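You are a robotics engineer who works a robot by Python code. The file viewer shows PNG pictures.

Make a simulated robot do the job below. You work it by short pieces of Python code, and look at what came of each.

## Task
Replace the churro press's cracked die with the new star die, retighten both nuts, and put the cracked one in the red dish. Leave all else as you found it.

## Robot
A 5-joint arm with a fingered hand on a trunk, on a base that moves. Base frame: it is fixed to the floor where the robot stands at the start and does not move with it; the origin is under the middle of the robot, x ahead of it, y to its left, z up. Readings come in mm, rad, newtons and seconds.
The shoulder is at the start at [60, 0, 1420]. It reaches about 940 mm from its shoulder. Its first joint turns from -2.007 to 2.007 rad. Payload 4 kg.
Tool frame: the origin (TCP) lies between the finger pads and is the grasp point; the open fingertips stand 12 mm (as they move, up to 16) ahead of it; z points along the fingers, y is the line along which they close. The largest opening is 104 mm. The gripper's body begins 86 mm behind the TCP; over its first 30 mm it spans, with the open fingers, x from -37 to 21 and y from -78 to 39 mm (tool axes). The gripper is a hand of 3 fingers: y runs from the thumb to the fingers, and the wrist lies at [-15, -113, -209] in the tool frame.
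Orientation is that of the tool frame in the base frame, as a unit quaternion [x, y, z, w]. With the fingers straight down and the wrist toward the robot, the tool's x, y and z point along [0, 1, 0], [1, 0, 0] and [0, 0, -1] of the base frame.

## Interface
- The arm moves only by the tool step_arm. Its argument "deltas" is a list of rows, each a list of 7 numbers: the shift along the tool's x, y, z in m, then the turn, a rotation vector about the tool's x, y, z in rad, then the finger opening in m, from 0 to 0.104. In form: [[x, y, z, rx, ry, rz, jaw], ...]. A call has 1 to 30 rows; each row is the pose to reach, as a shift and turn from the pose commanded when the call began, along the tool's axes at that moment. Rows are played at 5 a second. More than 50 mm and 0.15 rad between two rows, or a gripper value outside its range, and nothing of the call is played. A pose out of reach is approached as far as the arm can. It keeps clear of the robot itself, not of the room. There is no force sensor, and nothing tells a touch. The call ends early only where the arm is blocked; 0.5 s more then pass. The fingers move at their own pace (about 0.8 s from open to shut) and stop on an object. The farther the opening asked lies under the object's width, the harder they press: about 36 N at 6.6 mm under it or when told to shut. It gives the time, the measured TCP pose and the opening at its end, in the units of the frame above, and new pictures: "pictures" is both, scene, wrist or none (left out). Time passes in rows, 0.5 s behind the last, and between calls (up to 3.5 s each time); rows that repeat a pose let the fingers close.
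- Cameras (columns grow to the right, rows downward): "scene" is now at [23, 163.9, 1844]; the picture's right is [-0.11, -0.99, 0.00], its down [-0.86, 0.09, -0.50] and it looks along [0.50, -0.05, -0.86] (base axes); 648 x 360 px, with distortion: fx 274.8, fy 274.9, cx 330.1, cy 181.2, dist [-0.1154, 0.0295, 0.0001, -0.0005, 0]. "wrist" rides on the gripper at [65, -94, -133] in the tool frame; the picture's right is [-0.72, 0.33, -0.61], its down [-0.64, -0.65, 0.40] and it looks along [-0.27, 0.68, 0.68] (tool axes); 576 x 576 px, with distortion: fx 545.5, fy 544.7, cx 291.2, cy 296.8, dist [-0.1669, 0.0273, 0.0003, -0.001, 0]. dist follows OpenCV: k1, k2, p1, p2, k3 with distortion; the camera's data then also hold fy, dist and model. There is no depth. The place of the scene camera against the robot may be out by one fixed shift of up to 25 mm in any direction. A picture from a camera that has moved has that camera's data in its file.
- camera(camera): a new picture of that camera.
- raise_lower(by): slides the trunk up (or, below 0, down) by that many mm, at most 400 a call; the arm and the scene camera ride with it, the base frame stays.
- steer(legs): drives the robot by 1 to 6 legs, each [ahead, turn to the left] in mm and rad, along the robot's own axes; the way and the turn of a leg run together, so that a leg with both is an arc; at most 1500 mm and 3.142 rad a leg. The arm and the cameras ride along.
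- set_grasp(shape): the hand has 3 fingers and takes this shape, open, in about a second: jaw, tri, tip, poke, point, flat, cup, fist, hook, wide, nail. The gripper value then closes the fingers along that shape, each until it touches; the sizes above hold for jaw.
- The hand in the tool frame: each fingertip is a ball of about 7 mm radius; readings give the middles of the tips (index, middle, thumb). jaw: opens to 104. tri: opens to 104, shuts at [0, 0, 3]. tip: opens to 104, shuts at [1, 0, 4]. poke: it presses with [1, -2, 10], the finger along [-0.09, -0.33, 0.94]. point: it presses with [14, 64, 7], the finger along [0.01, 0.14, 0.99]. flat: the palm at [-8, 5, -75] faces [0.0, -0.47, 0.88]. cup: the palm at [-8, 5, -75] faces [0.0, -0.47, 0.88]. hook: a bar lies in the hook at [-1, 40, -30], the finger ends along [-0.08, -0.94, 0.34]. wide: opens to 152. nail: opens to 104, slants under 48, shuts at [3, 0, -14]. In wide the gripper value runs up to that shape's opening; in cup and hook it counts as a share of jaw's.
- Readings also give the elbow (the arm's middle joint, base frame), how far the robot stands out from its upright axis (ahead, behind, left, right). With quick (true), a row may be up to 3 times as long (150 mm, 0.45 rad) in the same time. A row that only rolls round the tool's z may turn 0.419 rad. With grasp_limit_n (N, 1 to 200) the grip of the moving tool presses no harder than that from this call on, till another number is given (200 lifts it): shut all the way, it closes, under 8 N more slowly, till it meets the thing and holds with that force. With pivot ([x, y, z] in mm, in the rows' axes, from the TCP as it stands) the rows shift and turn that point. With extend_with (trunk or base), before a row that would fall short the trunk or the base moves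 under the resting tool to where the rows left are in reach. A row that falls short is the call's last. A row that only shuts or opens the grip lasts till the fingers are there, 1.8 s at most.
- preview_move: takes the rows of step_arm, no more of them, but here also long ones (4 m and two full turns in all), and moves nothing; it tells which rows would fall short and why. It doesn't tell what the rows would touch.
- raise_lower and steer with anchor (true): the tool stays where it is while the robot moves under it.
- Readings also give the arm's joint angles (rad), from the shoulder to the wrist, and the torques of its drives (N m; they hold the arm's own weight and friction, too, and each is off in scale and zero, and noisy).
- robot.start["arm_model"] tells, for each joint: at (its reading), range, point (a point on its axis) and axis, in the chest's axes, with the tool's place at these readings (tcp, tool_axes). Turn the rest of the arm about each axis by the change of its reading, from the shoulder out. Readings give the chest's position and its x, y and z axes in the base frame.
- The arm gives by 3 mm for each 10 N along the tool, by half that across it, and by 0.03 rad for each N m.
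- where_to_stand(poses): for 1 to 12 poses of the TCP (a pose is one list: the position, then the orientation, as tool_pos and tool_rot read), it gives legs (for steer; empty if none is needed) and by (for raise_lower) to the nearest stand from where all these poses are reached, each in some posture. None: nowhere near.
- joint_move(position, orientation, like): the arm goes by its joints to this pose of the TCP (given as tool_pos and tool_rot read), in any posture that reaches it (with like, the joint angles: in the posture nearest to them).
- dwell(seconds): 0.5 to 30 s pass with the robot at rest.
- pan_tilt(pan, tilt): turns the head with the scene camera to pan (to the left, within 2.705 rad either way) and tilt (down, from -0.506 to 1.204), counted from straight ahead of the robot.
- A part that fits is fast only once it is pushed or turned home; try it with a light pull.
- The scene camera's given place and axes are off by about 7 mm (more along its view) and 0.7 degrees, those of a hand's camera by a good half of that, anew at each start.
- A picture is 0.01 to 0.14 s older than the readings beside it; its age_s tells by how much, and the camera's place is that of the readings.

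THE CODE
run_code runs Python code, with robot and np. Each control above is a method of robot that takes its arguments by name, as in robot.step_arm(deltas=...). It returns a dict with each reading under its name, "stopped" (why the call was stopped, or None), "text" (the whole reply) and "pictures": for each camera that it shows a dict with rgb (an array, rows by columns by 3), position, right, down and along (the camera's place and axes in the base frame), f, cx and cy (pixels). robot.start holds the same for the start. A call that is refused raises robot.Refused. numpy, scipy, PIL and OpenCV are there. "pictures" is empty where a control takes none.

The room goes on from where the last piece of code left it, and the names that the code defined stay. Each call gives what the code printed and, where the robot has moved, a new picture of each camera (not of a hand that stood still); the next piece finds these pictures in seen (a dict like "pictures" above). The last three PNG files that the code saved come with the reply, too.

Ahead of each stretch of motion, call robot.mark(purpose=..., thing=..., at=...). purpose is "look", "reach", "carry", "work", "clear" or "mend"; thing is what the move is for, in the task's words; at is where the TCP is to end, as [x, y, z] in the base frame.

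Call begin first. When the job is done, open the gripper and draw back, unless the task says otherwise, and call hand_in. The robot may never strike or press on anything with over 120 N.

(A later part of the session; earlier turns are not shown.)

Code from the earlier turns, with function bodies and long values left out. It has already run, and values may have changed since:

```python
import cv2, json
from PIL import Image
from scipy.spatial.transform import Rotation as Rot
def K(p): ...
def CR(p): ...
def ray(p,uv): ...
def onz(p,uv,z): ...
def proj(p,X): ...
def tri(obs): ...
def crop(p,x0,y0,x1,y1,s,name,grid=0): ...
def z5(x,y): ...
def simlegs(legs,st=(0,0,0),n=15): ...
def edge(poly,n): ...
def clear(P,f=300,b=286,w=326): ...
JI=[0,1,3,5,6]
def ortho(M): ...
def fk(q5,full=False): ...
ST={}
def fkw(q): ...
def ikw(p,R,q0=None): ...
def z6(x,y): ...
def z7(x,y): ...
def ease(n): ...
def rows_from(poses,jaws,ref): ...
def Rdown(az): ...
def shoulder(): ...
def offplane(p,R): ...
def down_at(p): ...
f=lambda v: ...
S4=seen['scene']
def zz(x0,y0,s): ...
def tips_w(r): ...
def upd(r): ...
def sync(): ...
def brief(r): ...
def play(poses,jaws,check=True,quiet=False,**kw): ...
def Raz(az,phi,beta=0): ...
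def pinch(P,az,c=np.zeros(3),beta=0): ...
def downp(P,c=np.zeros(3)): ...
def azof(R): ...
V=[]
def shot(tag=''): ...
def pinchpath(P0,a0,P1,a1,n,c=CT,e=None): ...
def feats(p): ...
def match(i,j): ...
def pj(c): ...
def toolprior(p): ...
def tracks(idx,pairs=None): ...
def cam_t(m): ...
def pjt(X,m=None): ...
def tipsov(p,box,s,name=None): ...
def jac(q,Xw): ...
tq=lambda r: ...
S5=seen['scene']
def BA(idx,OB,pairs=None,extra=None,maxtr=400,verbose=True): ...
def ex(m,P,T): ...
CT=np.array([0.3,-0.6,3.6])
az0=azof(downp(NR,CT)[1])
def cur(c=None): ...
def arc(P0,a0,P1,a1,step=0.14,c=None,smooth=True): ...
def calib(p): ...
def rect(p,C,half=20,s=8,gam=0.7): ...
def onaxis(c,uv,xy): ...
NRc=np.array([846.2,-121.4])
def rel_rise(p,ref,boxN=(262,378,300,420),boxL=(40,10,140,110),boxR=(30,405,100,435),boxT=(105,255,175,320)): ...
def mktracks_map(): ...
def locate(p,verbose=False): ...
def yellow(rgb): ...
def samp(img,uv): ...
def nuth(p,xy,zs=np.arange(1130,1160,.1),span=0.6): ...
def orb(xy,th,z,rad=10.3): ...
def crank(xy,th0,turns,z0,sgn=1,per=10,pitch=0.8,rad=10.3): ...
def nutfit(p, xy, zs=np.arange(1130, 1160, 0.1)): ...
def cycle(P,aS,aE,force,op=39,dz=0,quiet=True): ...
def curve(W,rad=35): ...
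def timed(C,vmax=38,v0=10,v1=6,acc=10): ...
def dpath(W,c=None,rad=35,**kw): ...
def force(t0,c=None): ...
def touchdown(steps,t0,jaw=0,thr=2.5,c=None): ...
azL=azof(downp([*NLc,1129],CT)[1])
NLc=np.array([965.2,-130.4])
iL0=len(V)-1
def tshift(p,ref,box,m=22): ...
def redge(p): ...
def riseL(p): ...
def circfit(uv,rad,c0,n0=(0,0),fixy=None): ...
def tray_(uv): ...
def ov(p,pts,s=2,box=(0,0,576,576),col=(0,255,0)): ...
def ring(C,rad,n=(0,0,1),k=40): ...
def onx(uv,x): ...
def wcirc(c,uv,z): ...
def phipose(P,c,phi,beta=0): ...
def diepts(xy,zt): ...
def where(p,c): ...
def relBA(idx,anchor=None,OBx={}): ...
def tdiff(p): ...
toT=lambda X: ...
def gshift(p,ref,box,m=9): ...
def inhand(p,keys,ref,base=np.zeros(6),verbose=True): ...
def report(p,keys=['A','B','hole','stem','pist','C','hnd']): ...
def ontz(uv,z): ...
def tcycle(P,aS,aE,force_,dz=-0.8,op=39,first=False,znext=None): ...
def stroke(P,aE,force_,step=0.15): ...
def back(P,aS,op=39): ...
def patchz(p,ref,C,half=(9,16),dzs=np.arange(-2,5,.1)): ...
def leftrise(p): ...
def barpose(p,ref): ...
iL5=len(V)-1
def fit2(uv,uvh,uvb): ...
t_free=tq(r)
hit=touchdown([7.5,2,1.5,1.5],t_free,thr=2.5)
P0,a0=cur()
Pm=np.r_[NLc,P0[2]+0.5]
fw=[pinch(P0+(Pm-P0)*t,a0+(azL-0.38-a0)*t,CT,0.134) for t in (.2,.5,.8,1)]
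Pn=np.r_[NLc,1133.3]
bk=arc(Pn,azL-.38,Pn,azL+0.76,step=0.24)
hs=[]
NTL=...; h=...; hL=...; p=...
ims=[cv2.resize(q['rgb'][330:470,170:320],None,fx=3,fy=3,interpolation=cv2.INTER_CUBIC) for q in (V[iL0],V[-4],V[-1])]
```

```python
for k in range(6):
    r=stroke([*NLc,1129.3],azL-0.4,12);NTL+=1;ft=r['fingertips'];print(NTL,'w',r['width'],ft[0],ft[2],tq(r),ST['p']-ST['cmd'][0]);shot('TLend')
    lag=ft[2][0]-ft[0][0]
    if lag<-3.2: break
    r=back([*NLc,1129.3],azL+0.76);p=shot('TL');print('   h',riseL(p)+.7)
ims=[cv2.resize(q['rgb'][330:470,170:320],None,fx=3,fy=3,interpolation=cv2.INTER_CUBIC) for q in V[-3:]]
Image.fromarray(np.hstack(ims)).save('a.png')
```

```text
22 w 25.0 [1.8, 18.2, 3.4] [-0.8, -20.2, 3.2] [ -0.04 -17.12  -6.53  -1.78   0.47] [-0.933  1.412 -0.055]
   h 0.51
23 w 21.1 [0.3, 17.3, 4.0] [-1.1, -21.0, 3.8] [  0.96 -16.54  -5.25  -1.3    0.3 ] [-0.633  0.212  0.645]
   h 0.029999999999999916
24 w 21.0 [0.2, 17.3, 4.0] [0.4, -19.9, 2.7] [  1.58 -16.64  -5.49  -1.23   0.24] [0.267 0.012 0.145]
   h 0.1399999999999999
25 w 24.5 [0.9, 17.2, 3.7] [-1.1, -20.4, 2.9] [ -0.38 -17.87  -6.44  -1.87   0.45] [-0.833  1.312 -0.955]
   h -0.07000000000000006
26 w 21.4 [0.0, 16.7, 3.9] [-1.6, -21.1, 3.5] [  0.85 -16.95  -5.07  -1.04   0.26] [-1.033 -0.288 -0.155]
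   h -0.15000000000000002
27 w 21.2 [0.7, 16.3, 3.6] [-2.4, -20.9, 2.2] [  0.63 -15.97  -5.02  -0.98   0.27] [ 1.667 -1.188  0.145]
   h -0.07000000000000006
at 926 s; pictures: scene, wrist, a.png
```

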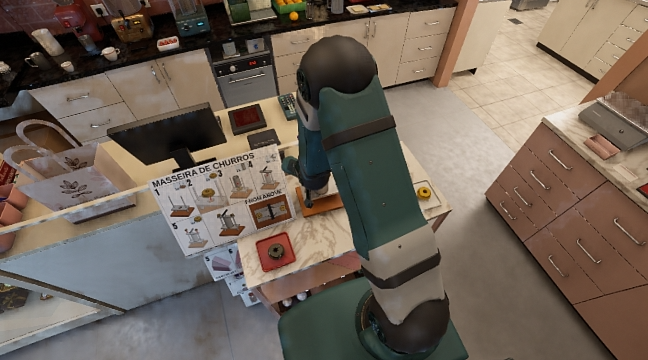

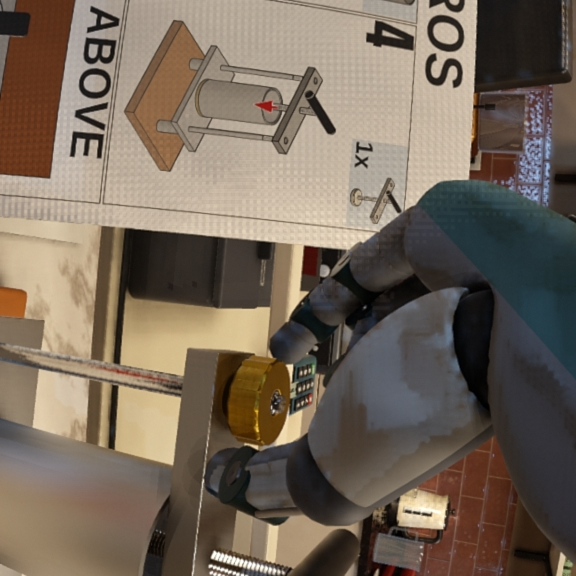

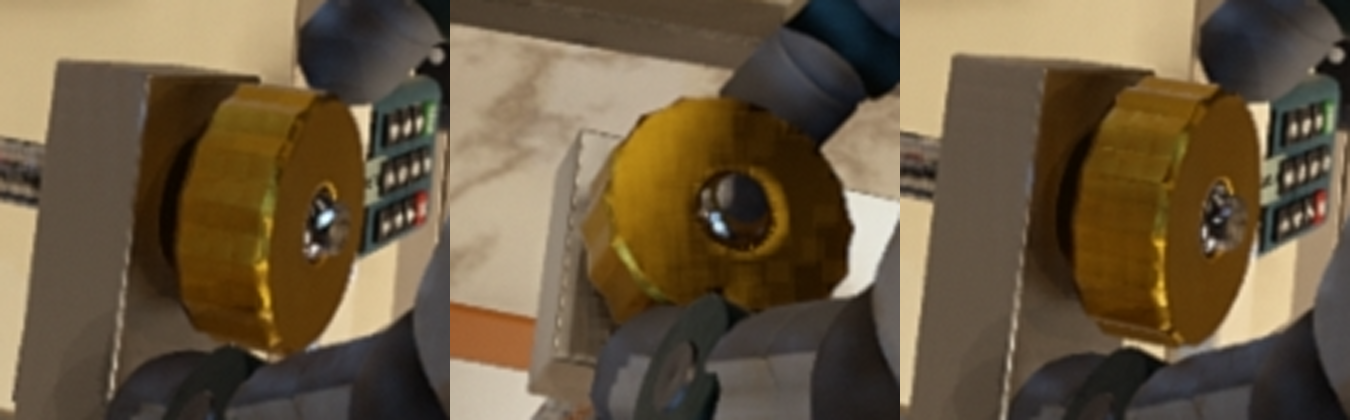

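```python
iTL=[i for i,q in enumerate(V) if q['tag']=='TL']
def unwrap(p,xy,ztop,shift=(0,0),span=1.45,s=14,c=None):
    c=c or calib(p);d=c['position'][:2]-np.array(xy);a0=np.arctan2(d[1],d[0])
    an=a0+np.linspace(span,-span,int(2*span*14*s));zs=ztop+np.linspace(2,-13,15*s)
    Xg=np.stack([xy[0]+14*np.cos(an)[None]+0*zs[:,None],xy[1]+14*np.sin(an)[None]+0*zs[:,None],zs[:,None]+0*an[None]],-1)
    uv=(pj((Xg.reshape(-1,3)-c['position'])@CR(c))+shift).reshape(len(zs),len(an),2).astype(np.float32)
    im=cv2.remap(p['rgb'],uv[...,0],uv[...,1],cv2.INTER_CUBIC).astype(np.float32);im=np.clip((im/170)**1.0*255,0,255).astype(np.uint8)
    for k in np.arange(-3,4): x=int((span-k*np.pi/8)/(2*span)*len(an));cv2.line(im,(x,0),(x,12),(0,255,0),1);cv2.line(im,(x,len(zs)-12),(x,len(zs)),(0,255,0),1)
    return im
def ycen(p,box=(222,350,300,452)):
    x0,y0,x1,y1=box;Y=(yellow(p['rgb'])[y0:y1,x0:x1]>0.55).astype(np.uint8);Y[:,:18]=0
    ys=np.where(Y[:,25:55].mean(1)>0.15)[0];return redge(p),y0+(ys.min()+ys.max())/2
rL=V[iTL[-1]];cL=calib(rL)
def uwL(p):
    sft,mx=gshift(p,rL,(262,384,296,420),m=10);return unwrap(p,NLc,1134.4,sft,c=cL)
ims=[uwL(V[i]) for i in iTL[-6:]]
Image.fromarray(np.vstack([np.hstack(ims[:2]),np.hstack(ims[2:4]),np.hstack(ims[4:])])).save('a.png')
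```

```text
at 926 s; pictures: a.png
```

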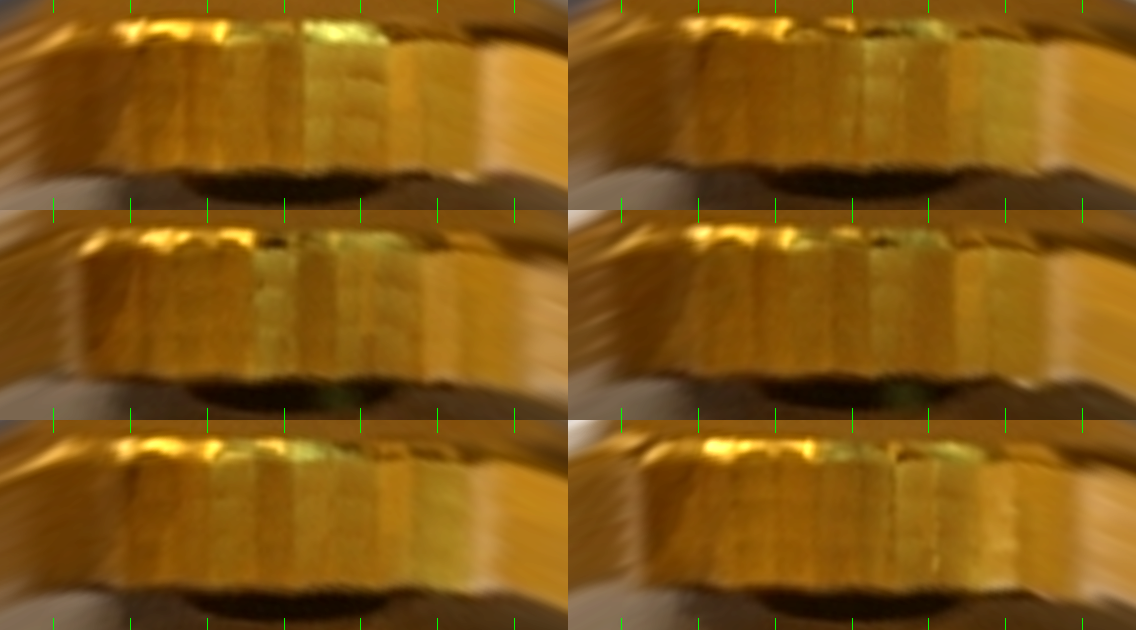

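```python
robot.mark(purpose="work",thing="left nut",at=[965.2,-130.4,1133])
P0,a0=cur();Pn=np.r_[NLc,1129.2]
first=True
for aE in (0.38,0.0,-0.38):
    P0,a0=cur();fw=arc(P0,a0,Pn,azL+aE,step=0.14,smooth=False)
    r=play(([ST['cmd']] if first else [])+fw,0,grasp_limit_n=26,quiet=True);first=False;ft=r['fingertips'];print(aE,'w',r['width'],ft[0],ft[2],tq(r),ST['p']-ST['cmd'][0]);p=shot('TLf');locate(p)
    if ft[2][0]<-9 or r['width']<13: break
ims=[rect(q,np.r_[NLc,1134.2],half=22,s=10) for q in V[-3:]]
Image.fromarray(np.hstack(ims)).save('a.png')
```

```text
0.38 w 20.6 [0.3, 16.7, 3.4] [-3.3, -19.8, 3.2] [ -0.39 -16.55  -4.38  -0.74   0.43] [-0.663  0.611 -0.545]
0.0 w 21.5 [0.3, 16.7, 3.4] [-2.2, -20.0, 3.3] [  0.91 -16.32  -5.18  -1.11   0.35] [ 0.706 -0.004 -0.   ]
-0.38 w 21.4 [0.3, 16.7, 3.4] [-1.5, -18.7, 3.2] [  1.28 -16.48  -5.32  -1.21   0.39] [-0.685  0.563 -1.177]
at 930 s; pictures: scene, wrist, a.png
```

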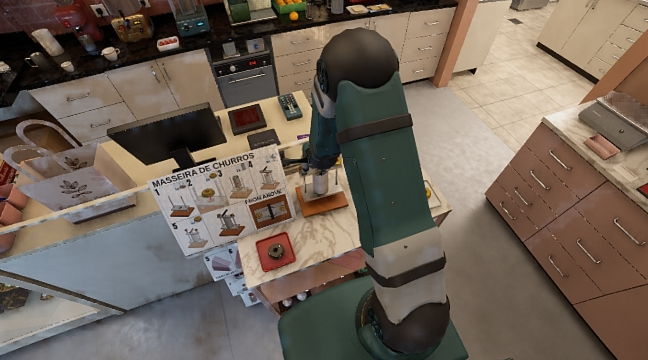

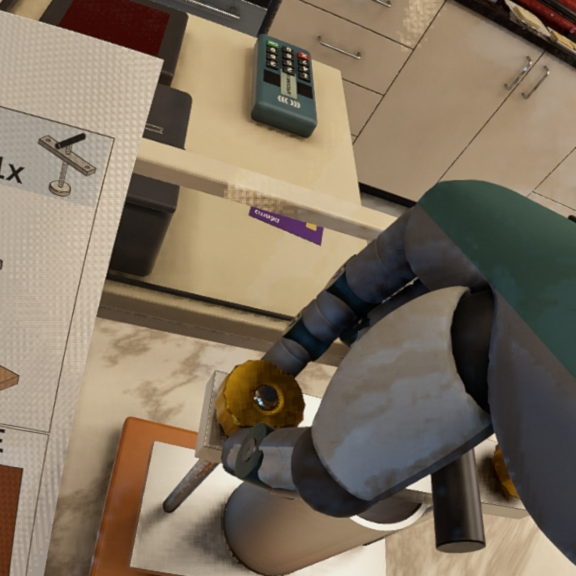

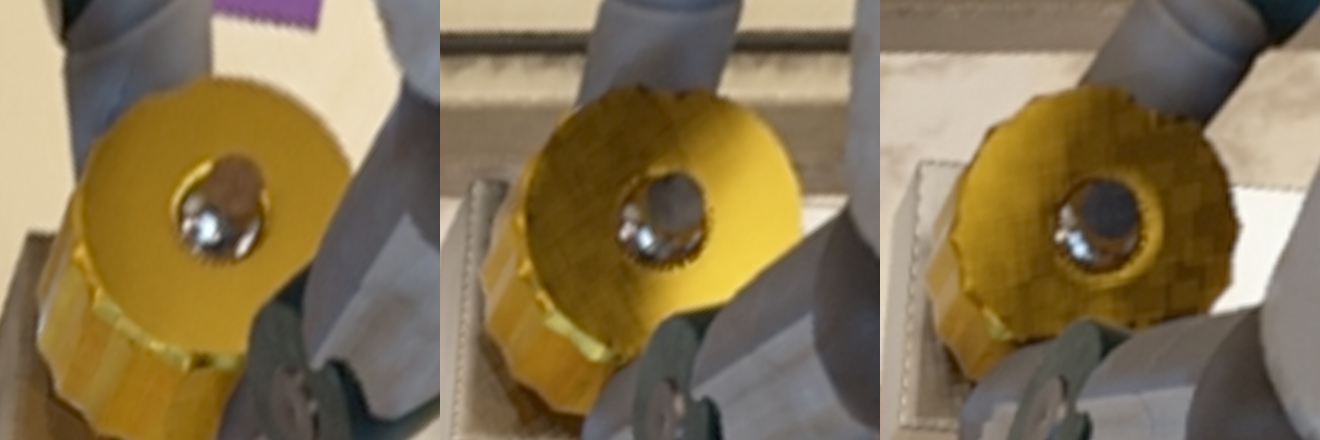

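```python
iO=[i for i,q in enumerate(V) if q['tag']=='nutL open'][0];n=len(V)
relBA([iO-1,iO,iO+1,n-3,n-2,n-1,iL5])
for i in (iO-1,iO,iO+1,n-3,n-2,n-1): print(V[i]['tag'],nuth(V[i],NLc))
ims=[]
for i in (iO+1,n-3):
    im=rect(V[i],np.r_[NLc,1136.8],half=40,s=8)
    for y in range(0,640,40): cv2.line(im,(0,y),(640,y),(0,200,255),1)
    ims.append(im)
Image.fromarray(np.hstack(ims)).save('a.png')
Image.fromarray(np.hstack([V[iO]['rgb'],V[n-1]['rgb']])).save('b.png')
Image.fromarray(np.hstack([cv2.resize(V[i]['rgb'][290:576,0:330],None,fx=2.5,fy=2.5,interpolation=cv2.INTER_CUBIC) for i in (iL0+1,iTL[-1])])).save('c.png')
```

```text
tracks [426, 244, 266, 242, 357, 236, 371]
nutL above 1133.8
nutL open 1133.7
nutL 1134.6
TLf 1134.3
TLf 1133.9
TLf 1133.0
at 930 s; pictures: a.png, b.png, c.png
```

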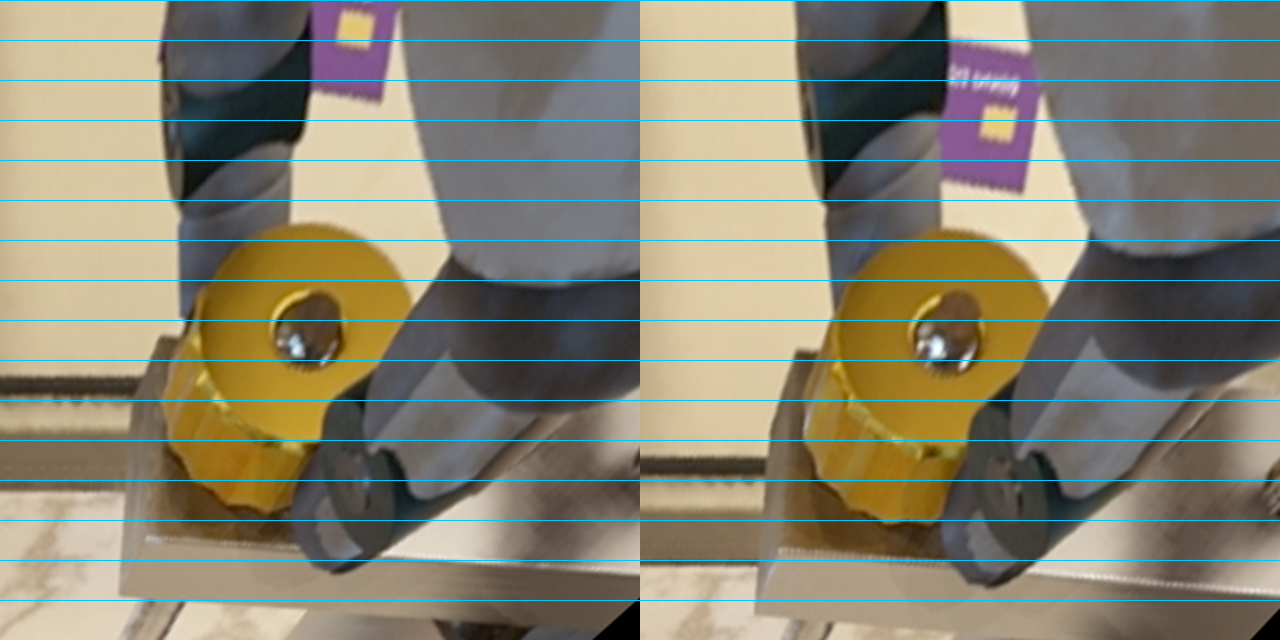

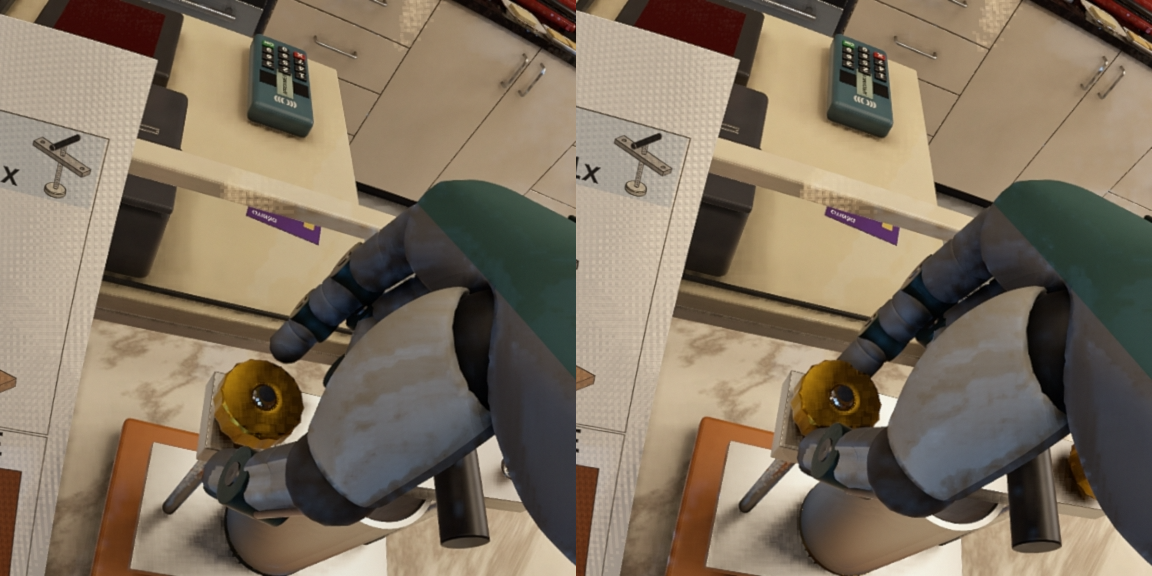

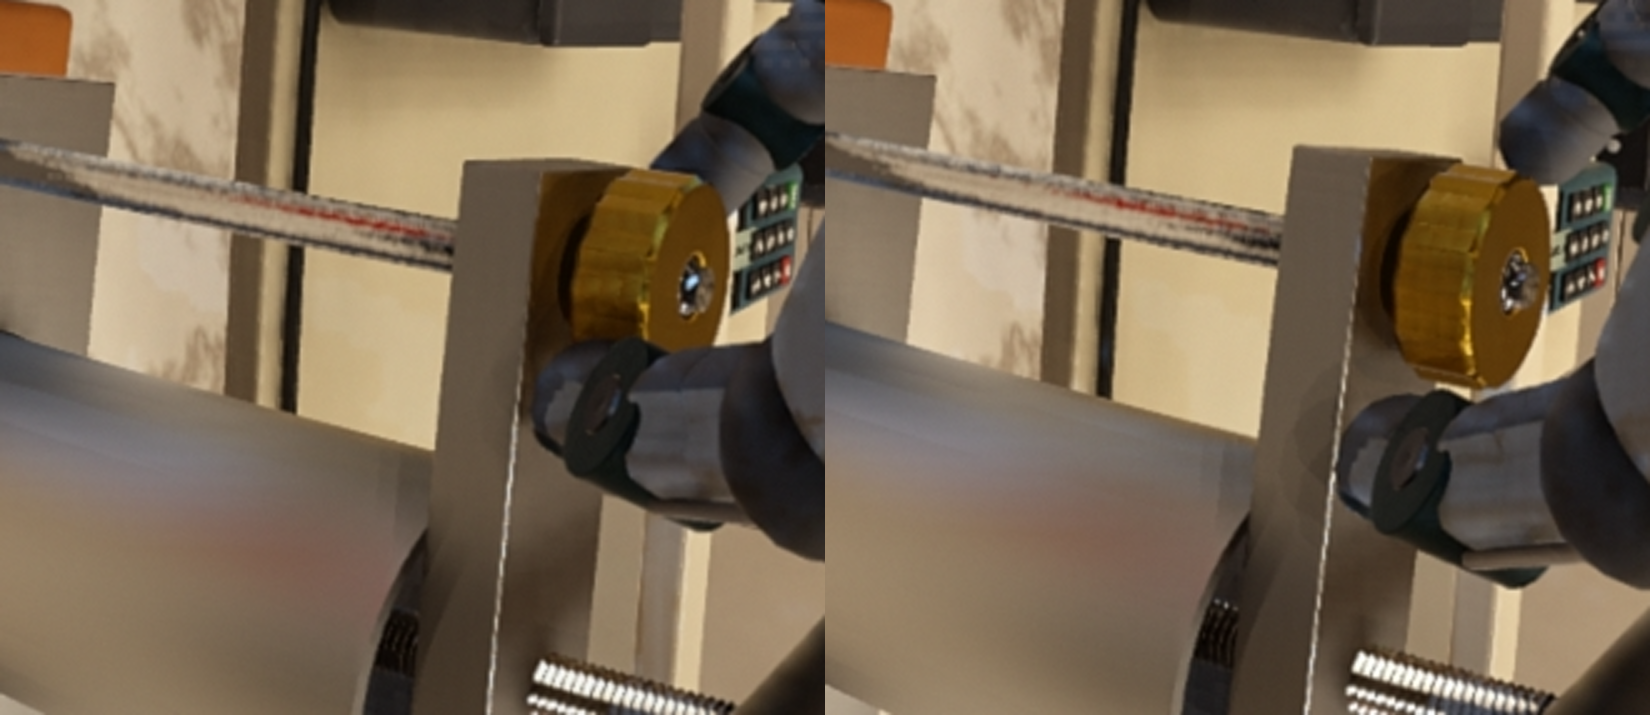

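```python
def firm(xy,z,azc,angs,force_=26,tag='f'):
    out=[];first=True
    for aE in angs:
        P0,a0=cur();fw=arc(P0,a0,np.r_[xy,z],azc+aE,step=0.14,smooth=False)
        r=play(([ST['cmd']] if first else [])+fw,0,grasp_limit_n=force_,quiet=True);first=False;ft=r['fingertips'];print(aE,'w',r['width'],ft[0],ft[2],tq(r),ST['p']-ST['cmd'][0]);p=shot(tag);locate(p);out.append(p)
        if ft[2][0]<-9 or r['width']<13: break
    return out
r=back([*NLc,1129.0],azL+0.76);p=shot('TL');print(riseL(p)+.7)
o=firm(NLc,1129.0,azL,(0.2,-0.38))
Image.fromarray(np.hstack([rect(q,np.r_[NLc,1134.0],half=22,s=10) for q in o])).save('a.png')
```

```text
0.19999999999999996
0.2 w 23.0 [3.1, 14.8, 3.3] [-5.8, -18.9, 1.2] [  0.16 -18.67  -6.95  -1.54   0.42] [ 2.585 -0.149 -0.007]
-0.38 w 23.0 [0.6, 17.3, 2.6] [-1.8, -18.8, 1.7] [  0.65 -16.61  -5.17  -1.17   0.53] [ 1.415 -0.637 -0.677]
at 937 s; pictures: scene, wrist, a.png
```

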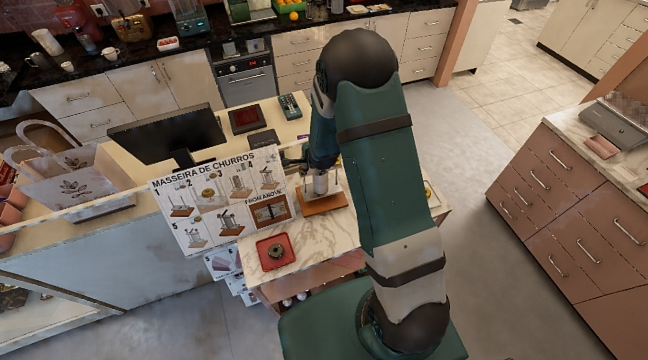

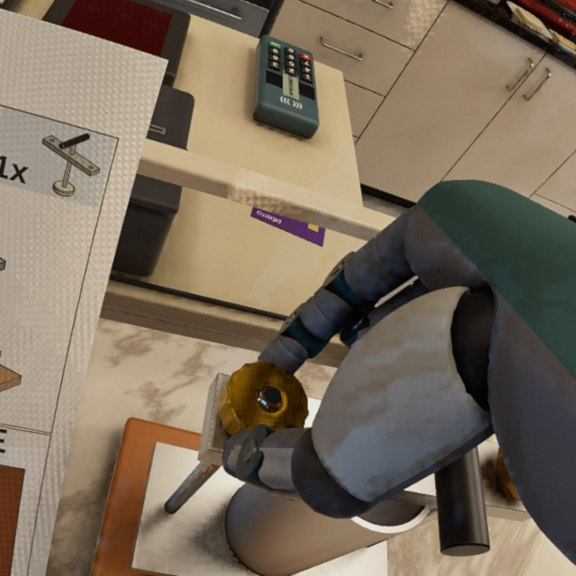

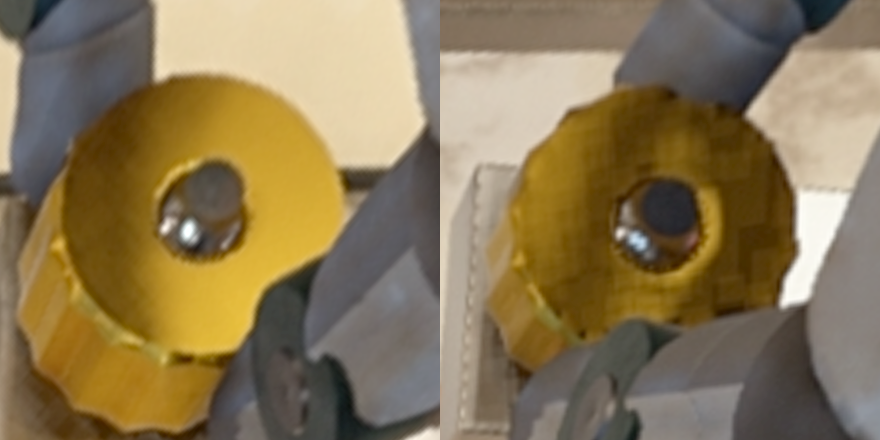

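```python
def polar(p,xy,z,r0=11,r1=17.5,s=16,a0=-60,a1=300):
    c=p['c'];an=np.radians(np.linspace(a0,a1,1440));rs=np.linspace(r1,r0,int((r1-r0)*s))
    Xg=np.stack([xy[0]-rs[:,None]*np.cos(an)[None],xy[1]-rs[:,None]*np.sin(an)[None],np.full((len(rs),len(an)),z)],-1)
    uv=pj((Xg.reshape(-1,3)-c['position'])@CR(c)).reshape(len(rs),len(an),2).astype(np.float32)
    im=cv2.remap(p['rgb'],uv[...,0],uv[...,1],cv2.INTER_CUBIC);im=(255*(im/255.)**.7).astype(np.uint8)
    for k in np.arange(-45,300,22.5): x=int((k-a0)*4);cv2.line(im,(x,0),(x,14),(0,255,0),1);cv2.line(im,(x,len(rs)-14),(x,len(rs)),(0,255,0),1)
    cv2.putText(im,p['tag'],(5,len(rs)-20),0,.5,(255,0,0),1);return im
iE=[i for i,q in enumerate(V) if q['tag']=='TLend'];iF=[i for i,q in enumerate(V) if q['tag'] in('TLf','f')]
for i in iE[-2:]: locate(V[i])
Image.fromarray(np.vstack([polar(V[i],NLc,1133.6) for i in iE[-2:]+iF])).save('a.png')
```

```text
at 937 s; pictures: a.png
```

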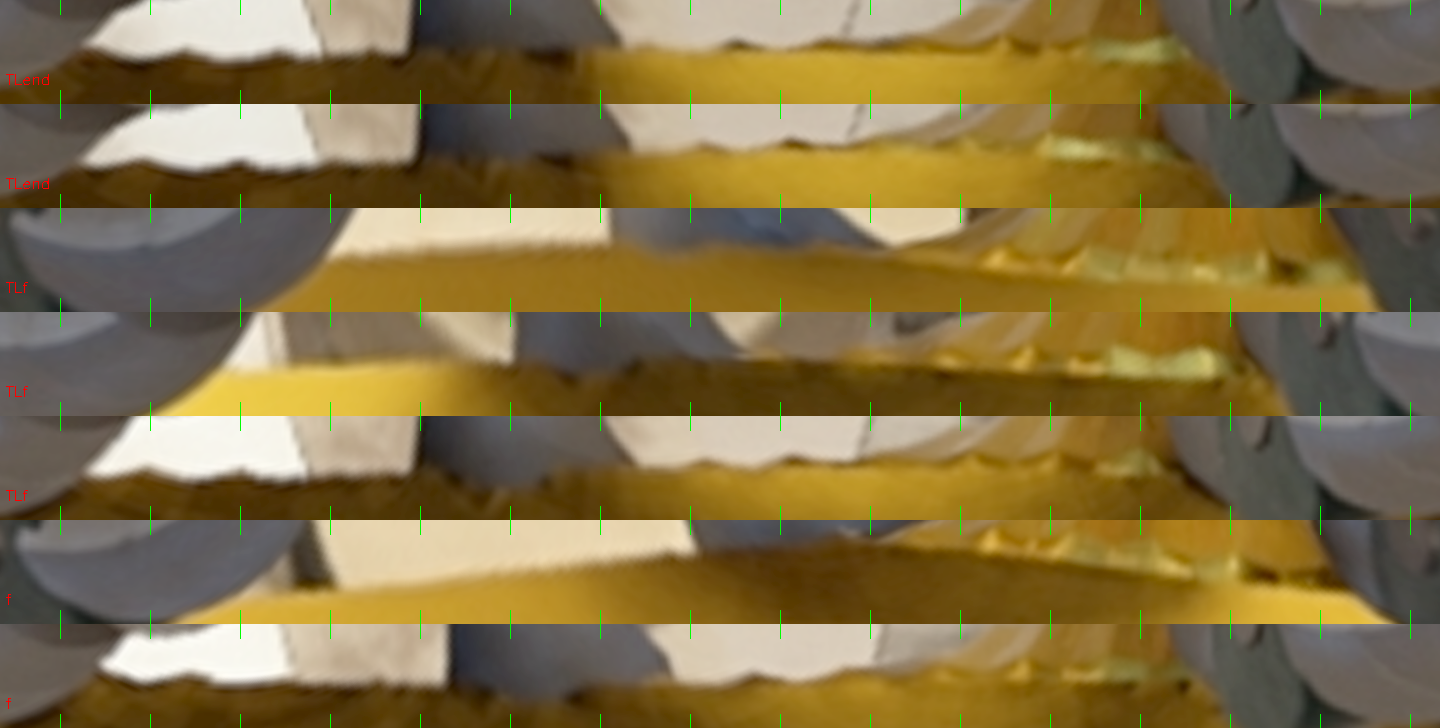

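```python
def transfer(xy,azc,psi1,z1,op=40,pic=None):
    P0,a0=cur();d0=a0-azof(downp(P0,CT)[1])
    P,u=timed(curve([P0,[P0[0],P0[1],1192],[xy[0],xy[1],1192],[xy[0],xy[1],z1]],[26,26]),vmax=26,v0=6,v1=5,acc=7)
    s_=np.clip((u-.08)/.84,0,1)
    ps=[pinch(p_,azof(downp(p_,CT)[1])+d0*max(0,1-t*2.2)+psi1*max(0,1-(1-t)*2.2),CT) for p_,t in zip(P,s_)]
    return play([ST['cmd']]+ps,op,quick=True)
robot.mark(purpose="reach",thing="right nut",at=[846.2,-121.4,1133])
r=transfer(NRc,az0,0.44,1129.0);p=shot('TR3');locate(p);print(nuth(p,NRc),nuth(p,NLc))
Image.fromarray(np.hstack([V[9]['rgb'],p['rgb']])).save('a.png')
```

```text
t 940.8 p [847.0, -122.2, 1134.0] err [-0.17  -0.386  1.493] rot [ 0.001 -0.003 -0.001] w 40.9 tips [[-0.4, 27.2, 4.1], [-7.2, -3.9, -48.0], [0.5, -27.7, 3.2]] tq [1.04, -15.4, -3.64, -0.73, 0.18]  
1134.4 1134.6
at 941 s; pictures: scene, wrist, a.png
```

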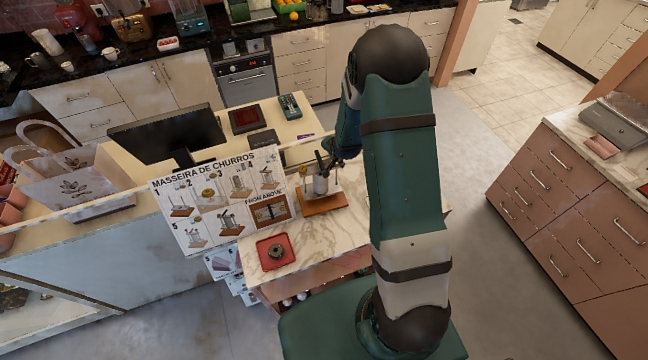

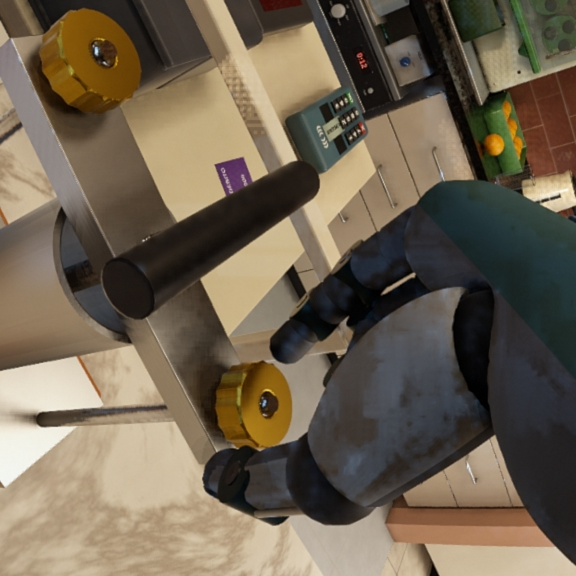

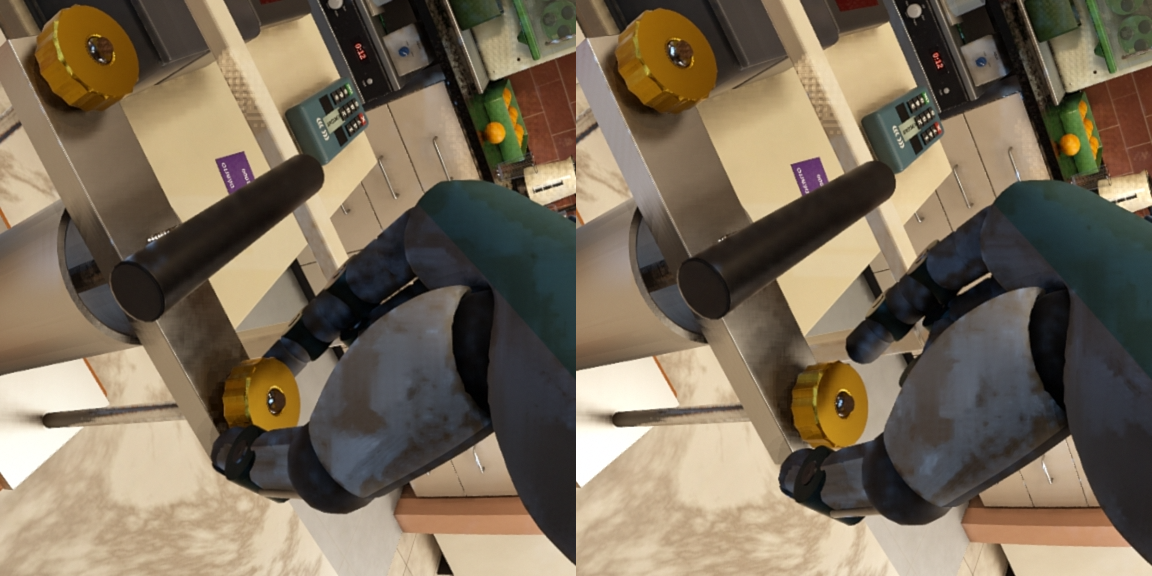

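```python
robot.mark(purpose="work",thing="right nut",at=[846.2,-121.4,1132])
o=firm(NRc,1128.8,az0,(0.05,-0.33,-0.7),force_=28,tag='fR')
Image.fromarray(np.vstack([polar(q,NRc,1133.9) for q in [V[-4]]+o])).save('a.png')
```

```text
0.05 w 20.7 [1.6, 16.8, 3.7] [-1.5, -19.3, 2.9] [  1.92 -15.95  -4.21  -0.76   0.18] [-0.019 -0.243  0.892]
-0.33 w 20.7 [1.6, 16.8, 3.7] [-2.0, -19.9, 3.5] [ -0.22 -15.58  -4.4   -0.83   0.43] [ 0.487 -0.409  0.773]
-0.7 w 20.6 [1.6, 16.8, 3.7] [-0.3, -19.8, 2.6] [  0.29 -16.26  -4.02  -1.29   0.43] [ 0.462 -0.422  0.538]
at 945 s; pictures: scene, wrist, a.png
```

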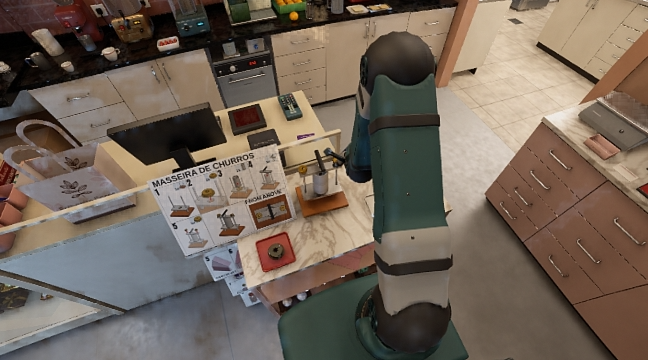

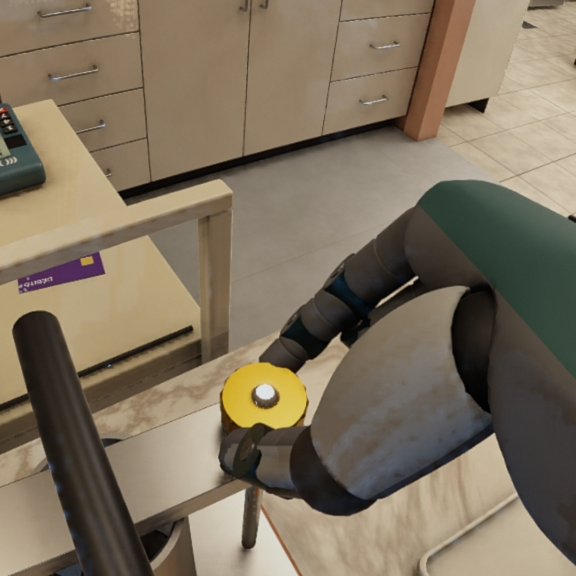

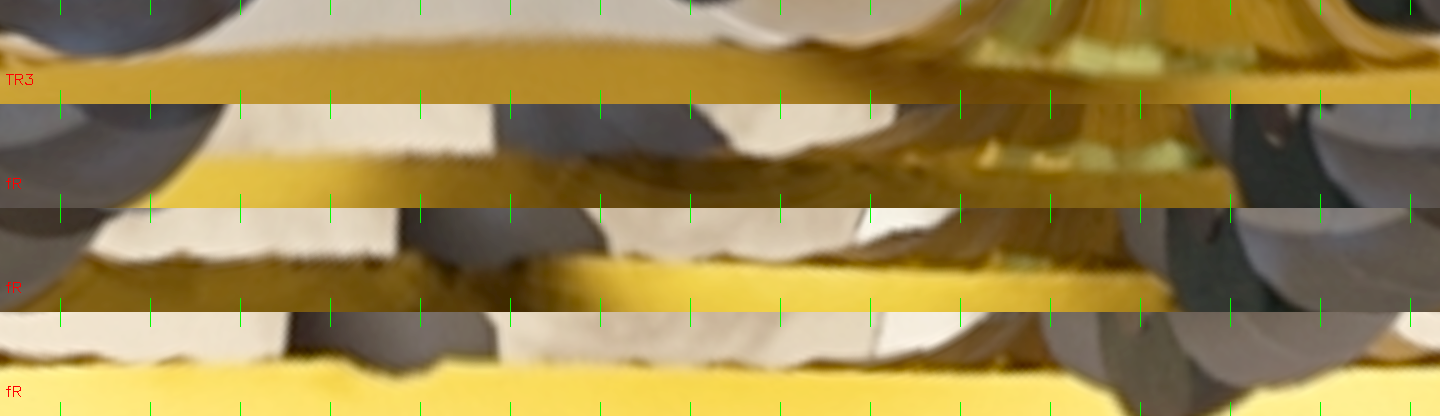

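```python
E=[V[-1]]
for k in range(2):
    r=back([*NRc,1128.8],az0+0.3);p=shot('TR3');locate(p);print('h',nuth(p,NRc))
    E+=firm(NRc,1128.8,az0,(-0.7,),force_=28,tag='fR')
Image.fromarray(np.vstack([polar(q,NRc,1133.9) for q in E])).save('a.png')
```

```text
h 1134.2
-0.7 w 18.7 [0.9, 17.6, 3.6] [-4.5, -17.7, 1.9] [ -2.86 -14.93  -2.61  -0.8    0.55] [3.062 0.178 0.738]
h 1134.2
-0.7 w 19.8 [1.8, 18.9, 4.6] [-6.7, -17.1, 1.2] [ -2.52 -14.46  -2.3   -0.61   0.6 ] [ 2.362 -0.822  0.238]
at 957 s; pictures: scene, wrist, a.png
```

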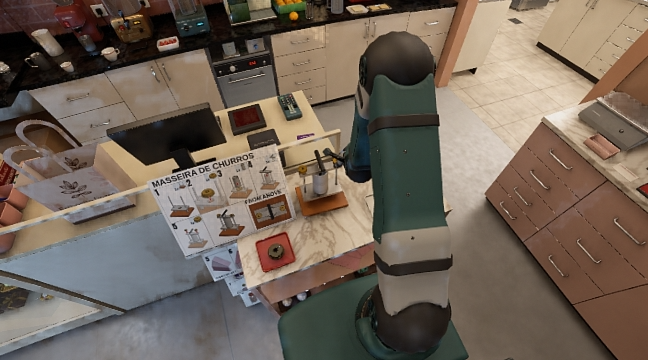

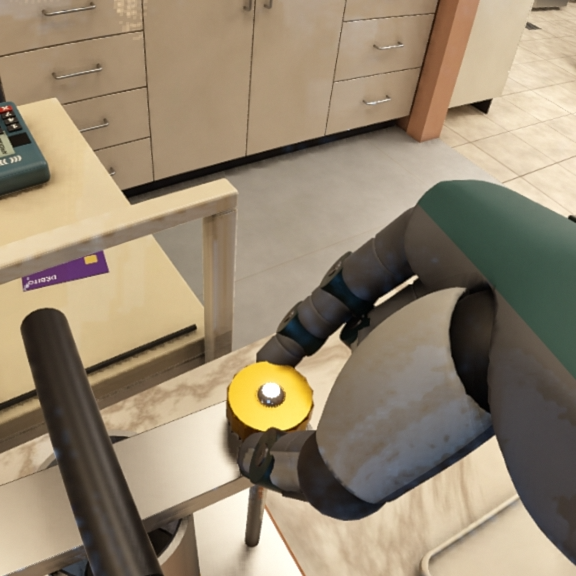

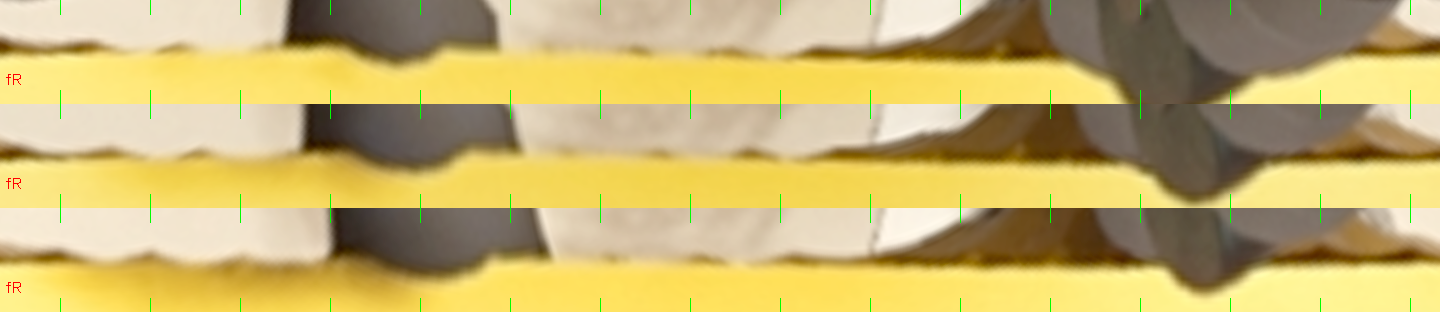

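```python
def wrench(rr,t0,C):
    q=np.array(rr['joint angles'])[JI];J=jac(q,np.array(C,float));R0=fkw(q)[1];Jw=[]
    for k in range(5):
        qq=q.copy();qq[k]+=1e-5;Jw.append(Rot.from_matrix(fkw(qq)[1]@R0.T).as_rotvec()/1e-5)
    M=-np.c_[J,np.array(Jw)[:,2]];sg=np.array([.35,.5,.4,.1,.04])
    return np.linalg.lstsq(M/sg[:,None],(tq(rr)-t0)/sg,rcond=None)[0]
C=np.r_[NRc,1129]
for q in [q for q in V if q['tag']=='TRend']+E: print(q['tag'],wrench(q['r'],np.array([.7,-15.4,-3.1,-.8,.2]),C))
for i in (6,7,8,9,10,11): print(V[i]['tag'],wrench(V[i]['r'],np.array([.7,-15.5,-4.0,-.7,.2]),C))
for i in iE+iF: print(V[i]['tag'],wrench(V[i]['r'],np.array([.7,-15.7,-4.1,-.78,.2]),np.r_[NLc,1129]))
Image.fromarray(np.hstack([cv2.resize(x[150:230,280:360],None,fx=6,fy=6,interpolation=cv2.INTER_CUBIC) for x in (S5['rgb'],seen['scene']['rgb'])])).save('a.png')
```

```text
TRend [-3.017 -1.758 -2.072  0.041]
TRend [-0.43  -1.    -2.081 -0.047]
TRend [-1.21  -0.144 -2.941  0.096]
TRend [-0.509 -1.672 -1.861  0.04 ]
TRend [-0.635 -1.928 -2.464 -0.092]
TRend [-2.829  0.039 -3.396  0.092]
TRend [-0.139 -1.258 -1.769  0.013]
fR [-0.845  1.685 -1.281  0.218]
fR [-7.294  1.414 -0.186  0.406]
fR [-6.936  1.094  0.68   0.523]
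G [-0.368 -1.054 -0.284 -0.265]
H [ 6.631 -2.218 -1.234 -0.299]
I [ 5.945 -4.275 -4.379 -0.169]
R0 [ 1.124 -0.314  0.118 -0.122]
R1 [-0.846  1.357 -0.478 -0.068]
R2 [ 0.408 -0.766 -0.383 -0.038]
TLend [-1.712  4.907 -0.109  0.129]
TLend [ 0.342  2.178 -0.462  0.06 ]
TLend [ 1.573  1.977 -0.556  0.028]
TLend [-2.214  3.898 -2.17   0.064]
TLend [ 0.23   0.172 -2.09   0.026]
TLend [-0.244  1.564  0.486  0.047]
TLf [-2.365 -1.303 -2.227  0.177]
TLf [ 0.064  1.513 -0.341  0.164]
TLf [ 0.683  1.982 -0.327  0.201]
f [-1.385  1.539 -4.744  0.183]
f [-0.757  1.46  -0.892  0.34 ]
at 957 s; pictures: a.png
```

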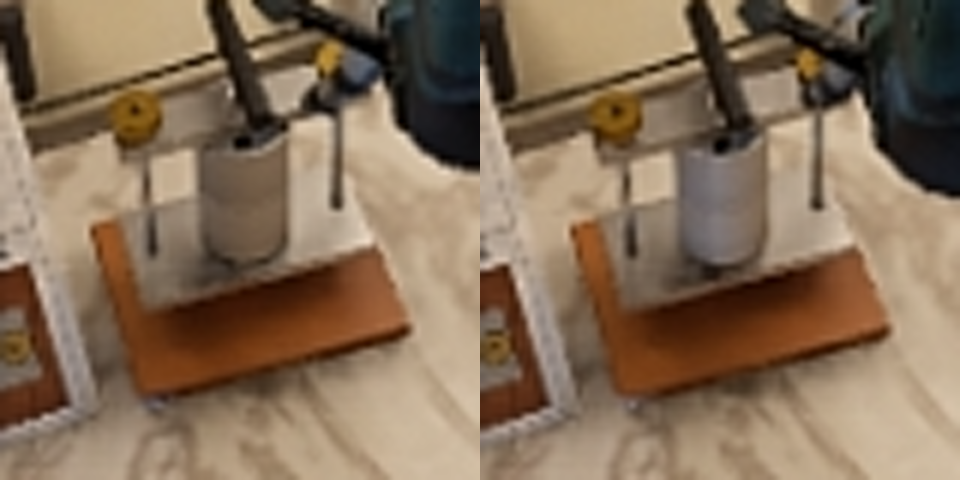

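```python
robot.mark(purpose="reach",thing="left nut",at=[965.2,-130.4,1132])
r=transfer(NLc,azL,0.55,1128.8);p=shot('TL2')
robot.mark(purpose="work",thing="left nut",at=[965.2,-130.4,1132])
o=firm(NLc,1128.6,azL,(-0.38,),force_=28,tag='fL')
print(wrench(o[-1]['r'],np.array([.7,-15.7,-4.1,-.78,.2]),np.r_[NLc,1129]))
Image.fromarray(np.vstack([polar(q,NLc,1133.6) for q in [V[iF[-1]]]+o])).save('a.png')
```

```text
t 961.2 p [966.2, -131.1, 1132.4] err [-0.349 -0.804  0.197] rot [ 0.002 -0.003 -0.002] w 40.7 tips [[-0.4, 26.7, 4.3], [-8.9, -3.5, -46.6], [0.7, -28.1, 2.7]] tq [0.68, -16.08, -3.59, -0.73, 0.25]  
-0.38 w 17.3 [0.2, 15.1, 4.2] [-12.5, -16.0, -0.5] [ -5.3  -15.81  -2.63  -0.5    0.95] [-0.885 -0.237 -0.377]
[-12.304  -2.711  -2.179   0.558]
at 964 s; pictures: scene, wrist, a.png
```

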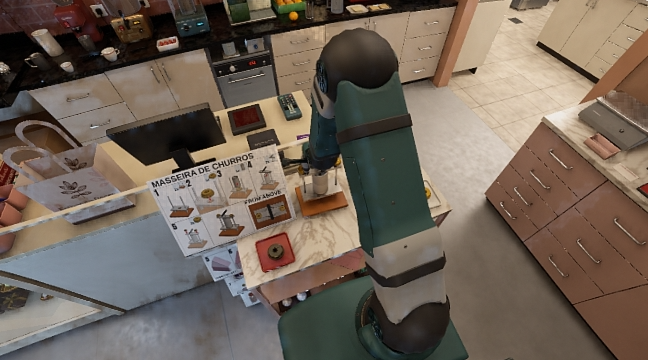

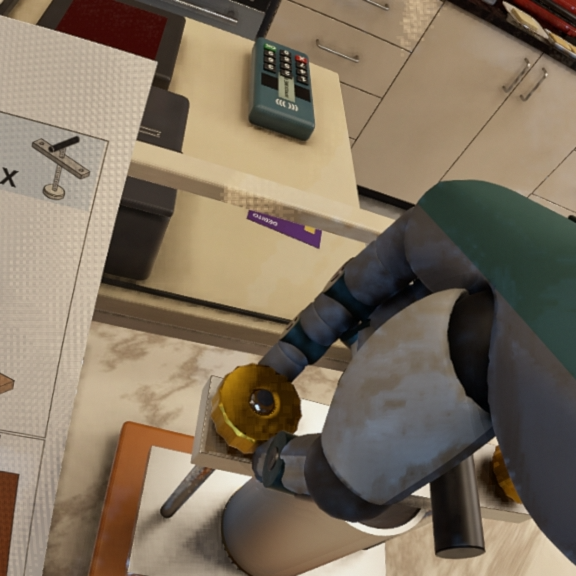

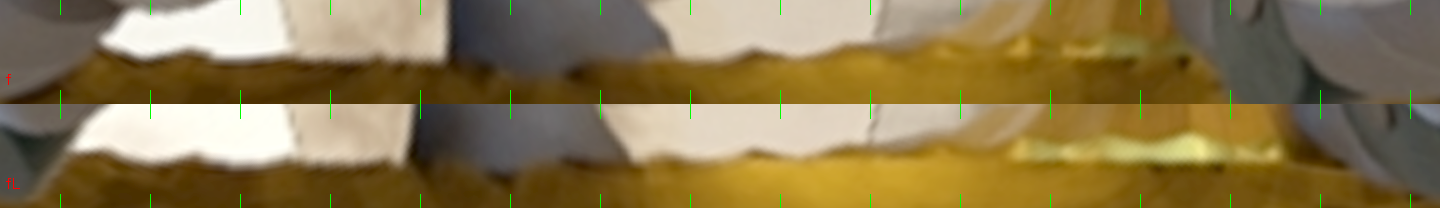

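```python
robot.mark(purpose="clear",thing="churro press",at=[875,5,1225])
P0,a0=cur();d0=a0-azL
P,u=timed(curve([P0,[P0[0],P0[1],1205],[875,0,1222]],[35]),vmax=32,v0=6,v1=7,acc=8)
ps=[pinch(p_,azof(downp(p_,CT)[1])+d0*max(0,1-t*2.2),CT) for p_,t in zip(P,u)]
r=play([ST['cmd']]+ps,[44]+list(44+50*np.clip((u-.3)/.6,0,1)));p=shot('final')
Image.fromarray(np.hstack([cv2.resize(q['rgb'][100:470,0:300],None,fx=2.5,fy=2.5,interpolation=cv2.INTER_CUBIC) for q in (V[0],p)])).save('a.png')
Sf=robot.camera(camera='scene')['pictures']['scene']
Image.fromarray(np.vstack([cv2.resize(q['rgb'][135:290,140:460],None,fx=3.5,fy=3.5,interpolation=cv2.INTER_CUBIC) for q in (S4,Sf)])).save('b.png')
```

```text
t 967.9 p [875.2, -2.3, 1224.5] err [ 0.634 -1.788 -1.1  ] rot [-0.004  0.    -0.001] w 95.0 tips [[0.2, 49.1, 4.8], [-9.5, -3.8, -45.5], [-1.0, -54.7, 3.6]] tq [1.13, -9.47, -4.71, -0.62, 0.13]
at 968 s; pictures: scene, wrist, a.png, b.png
```

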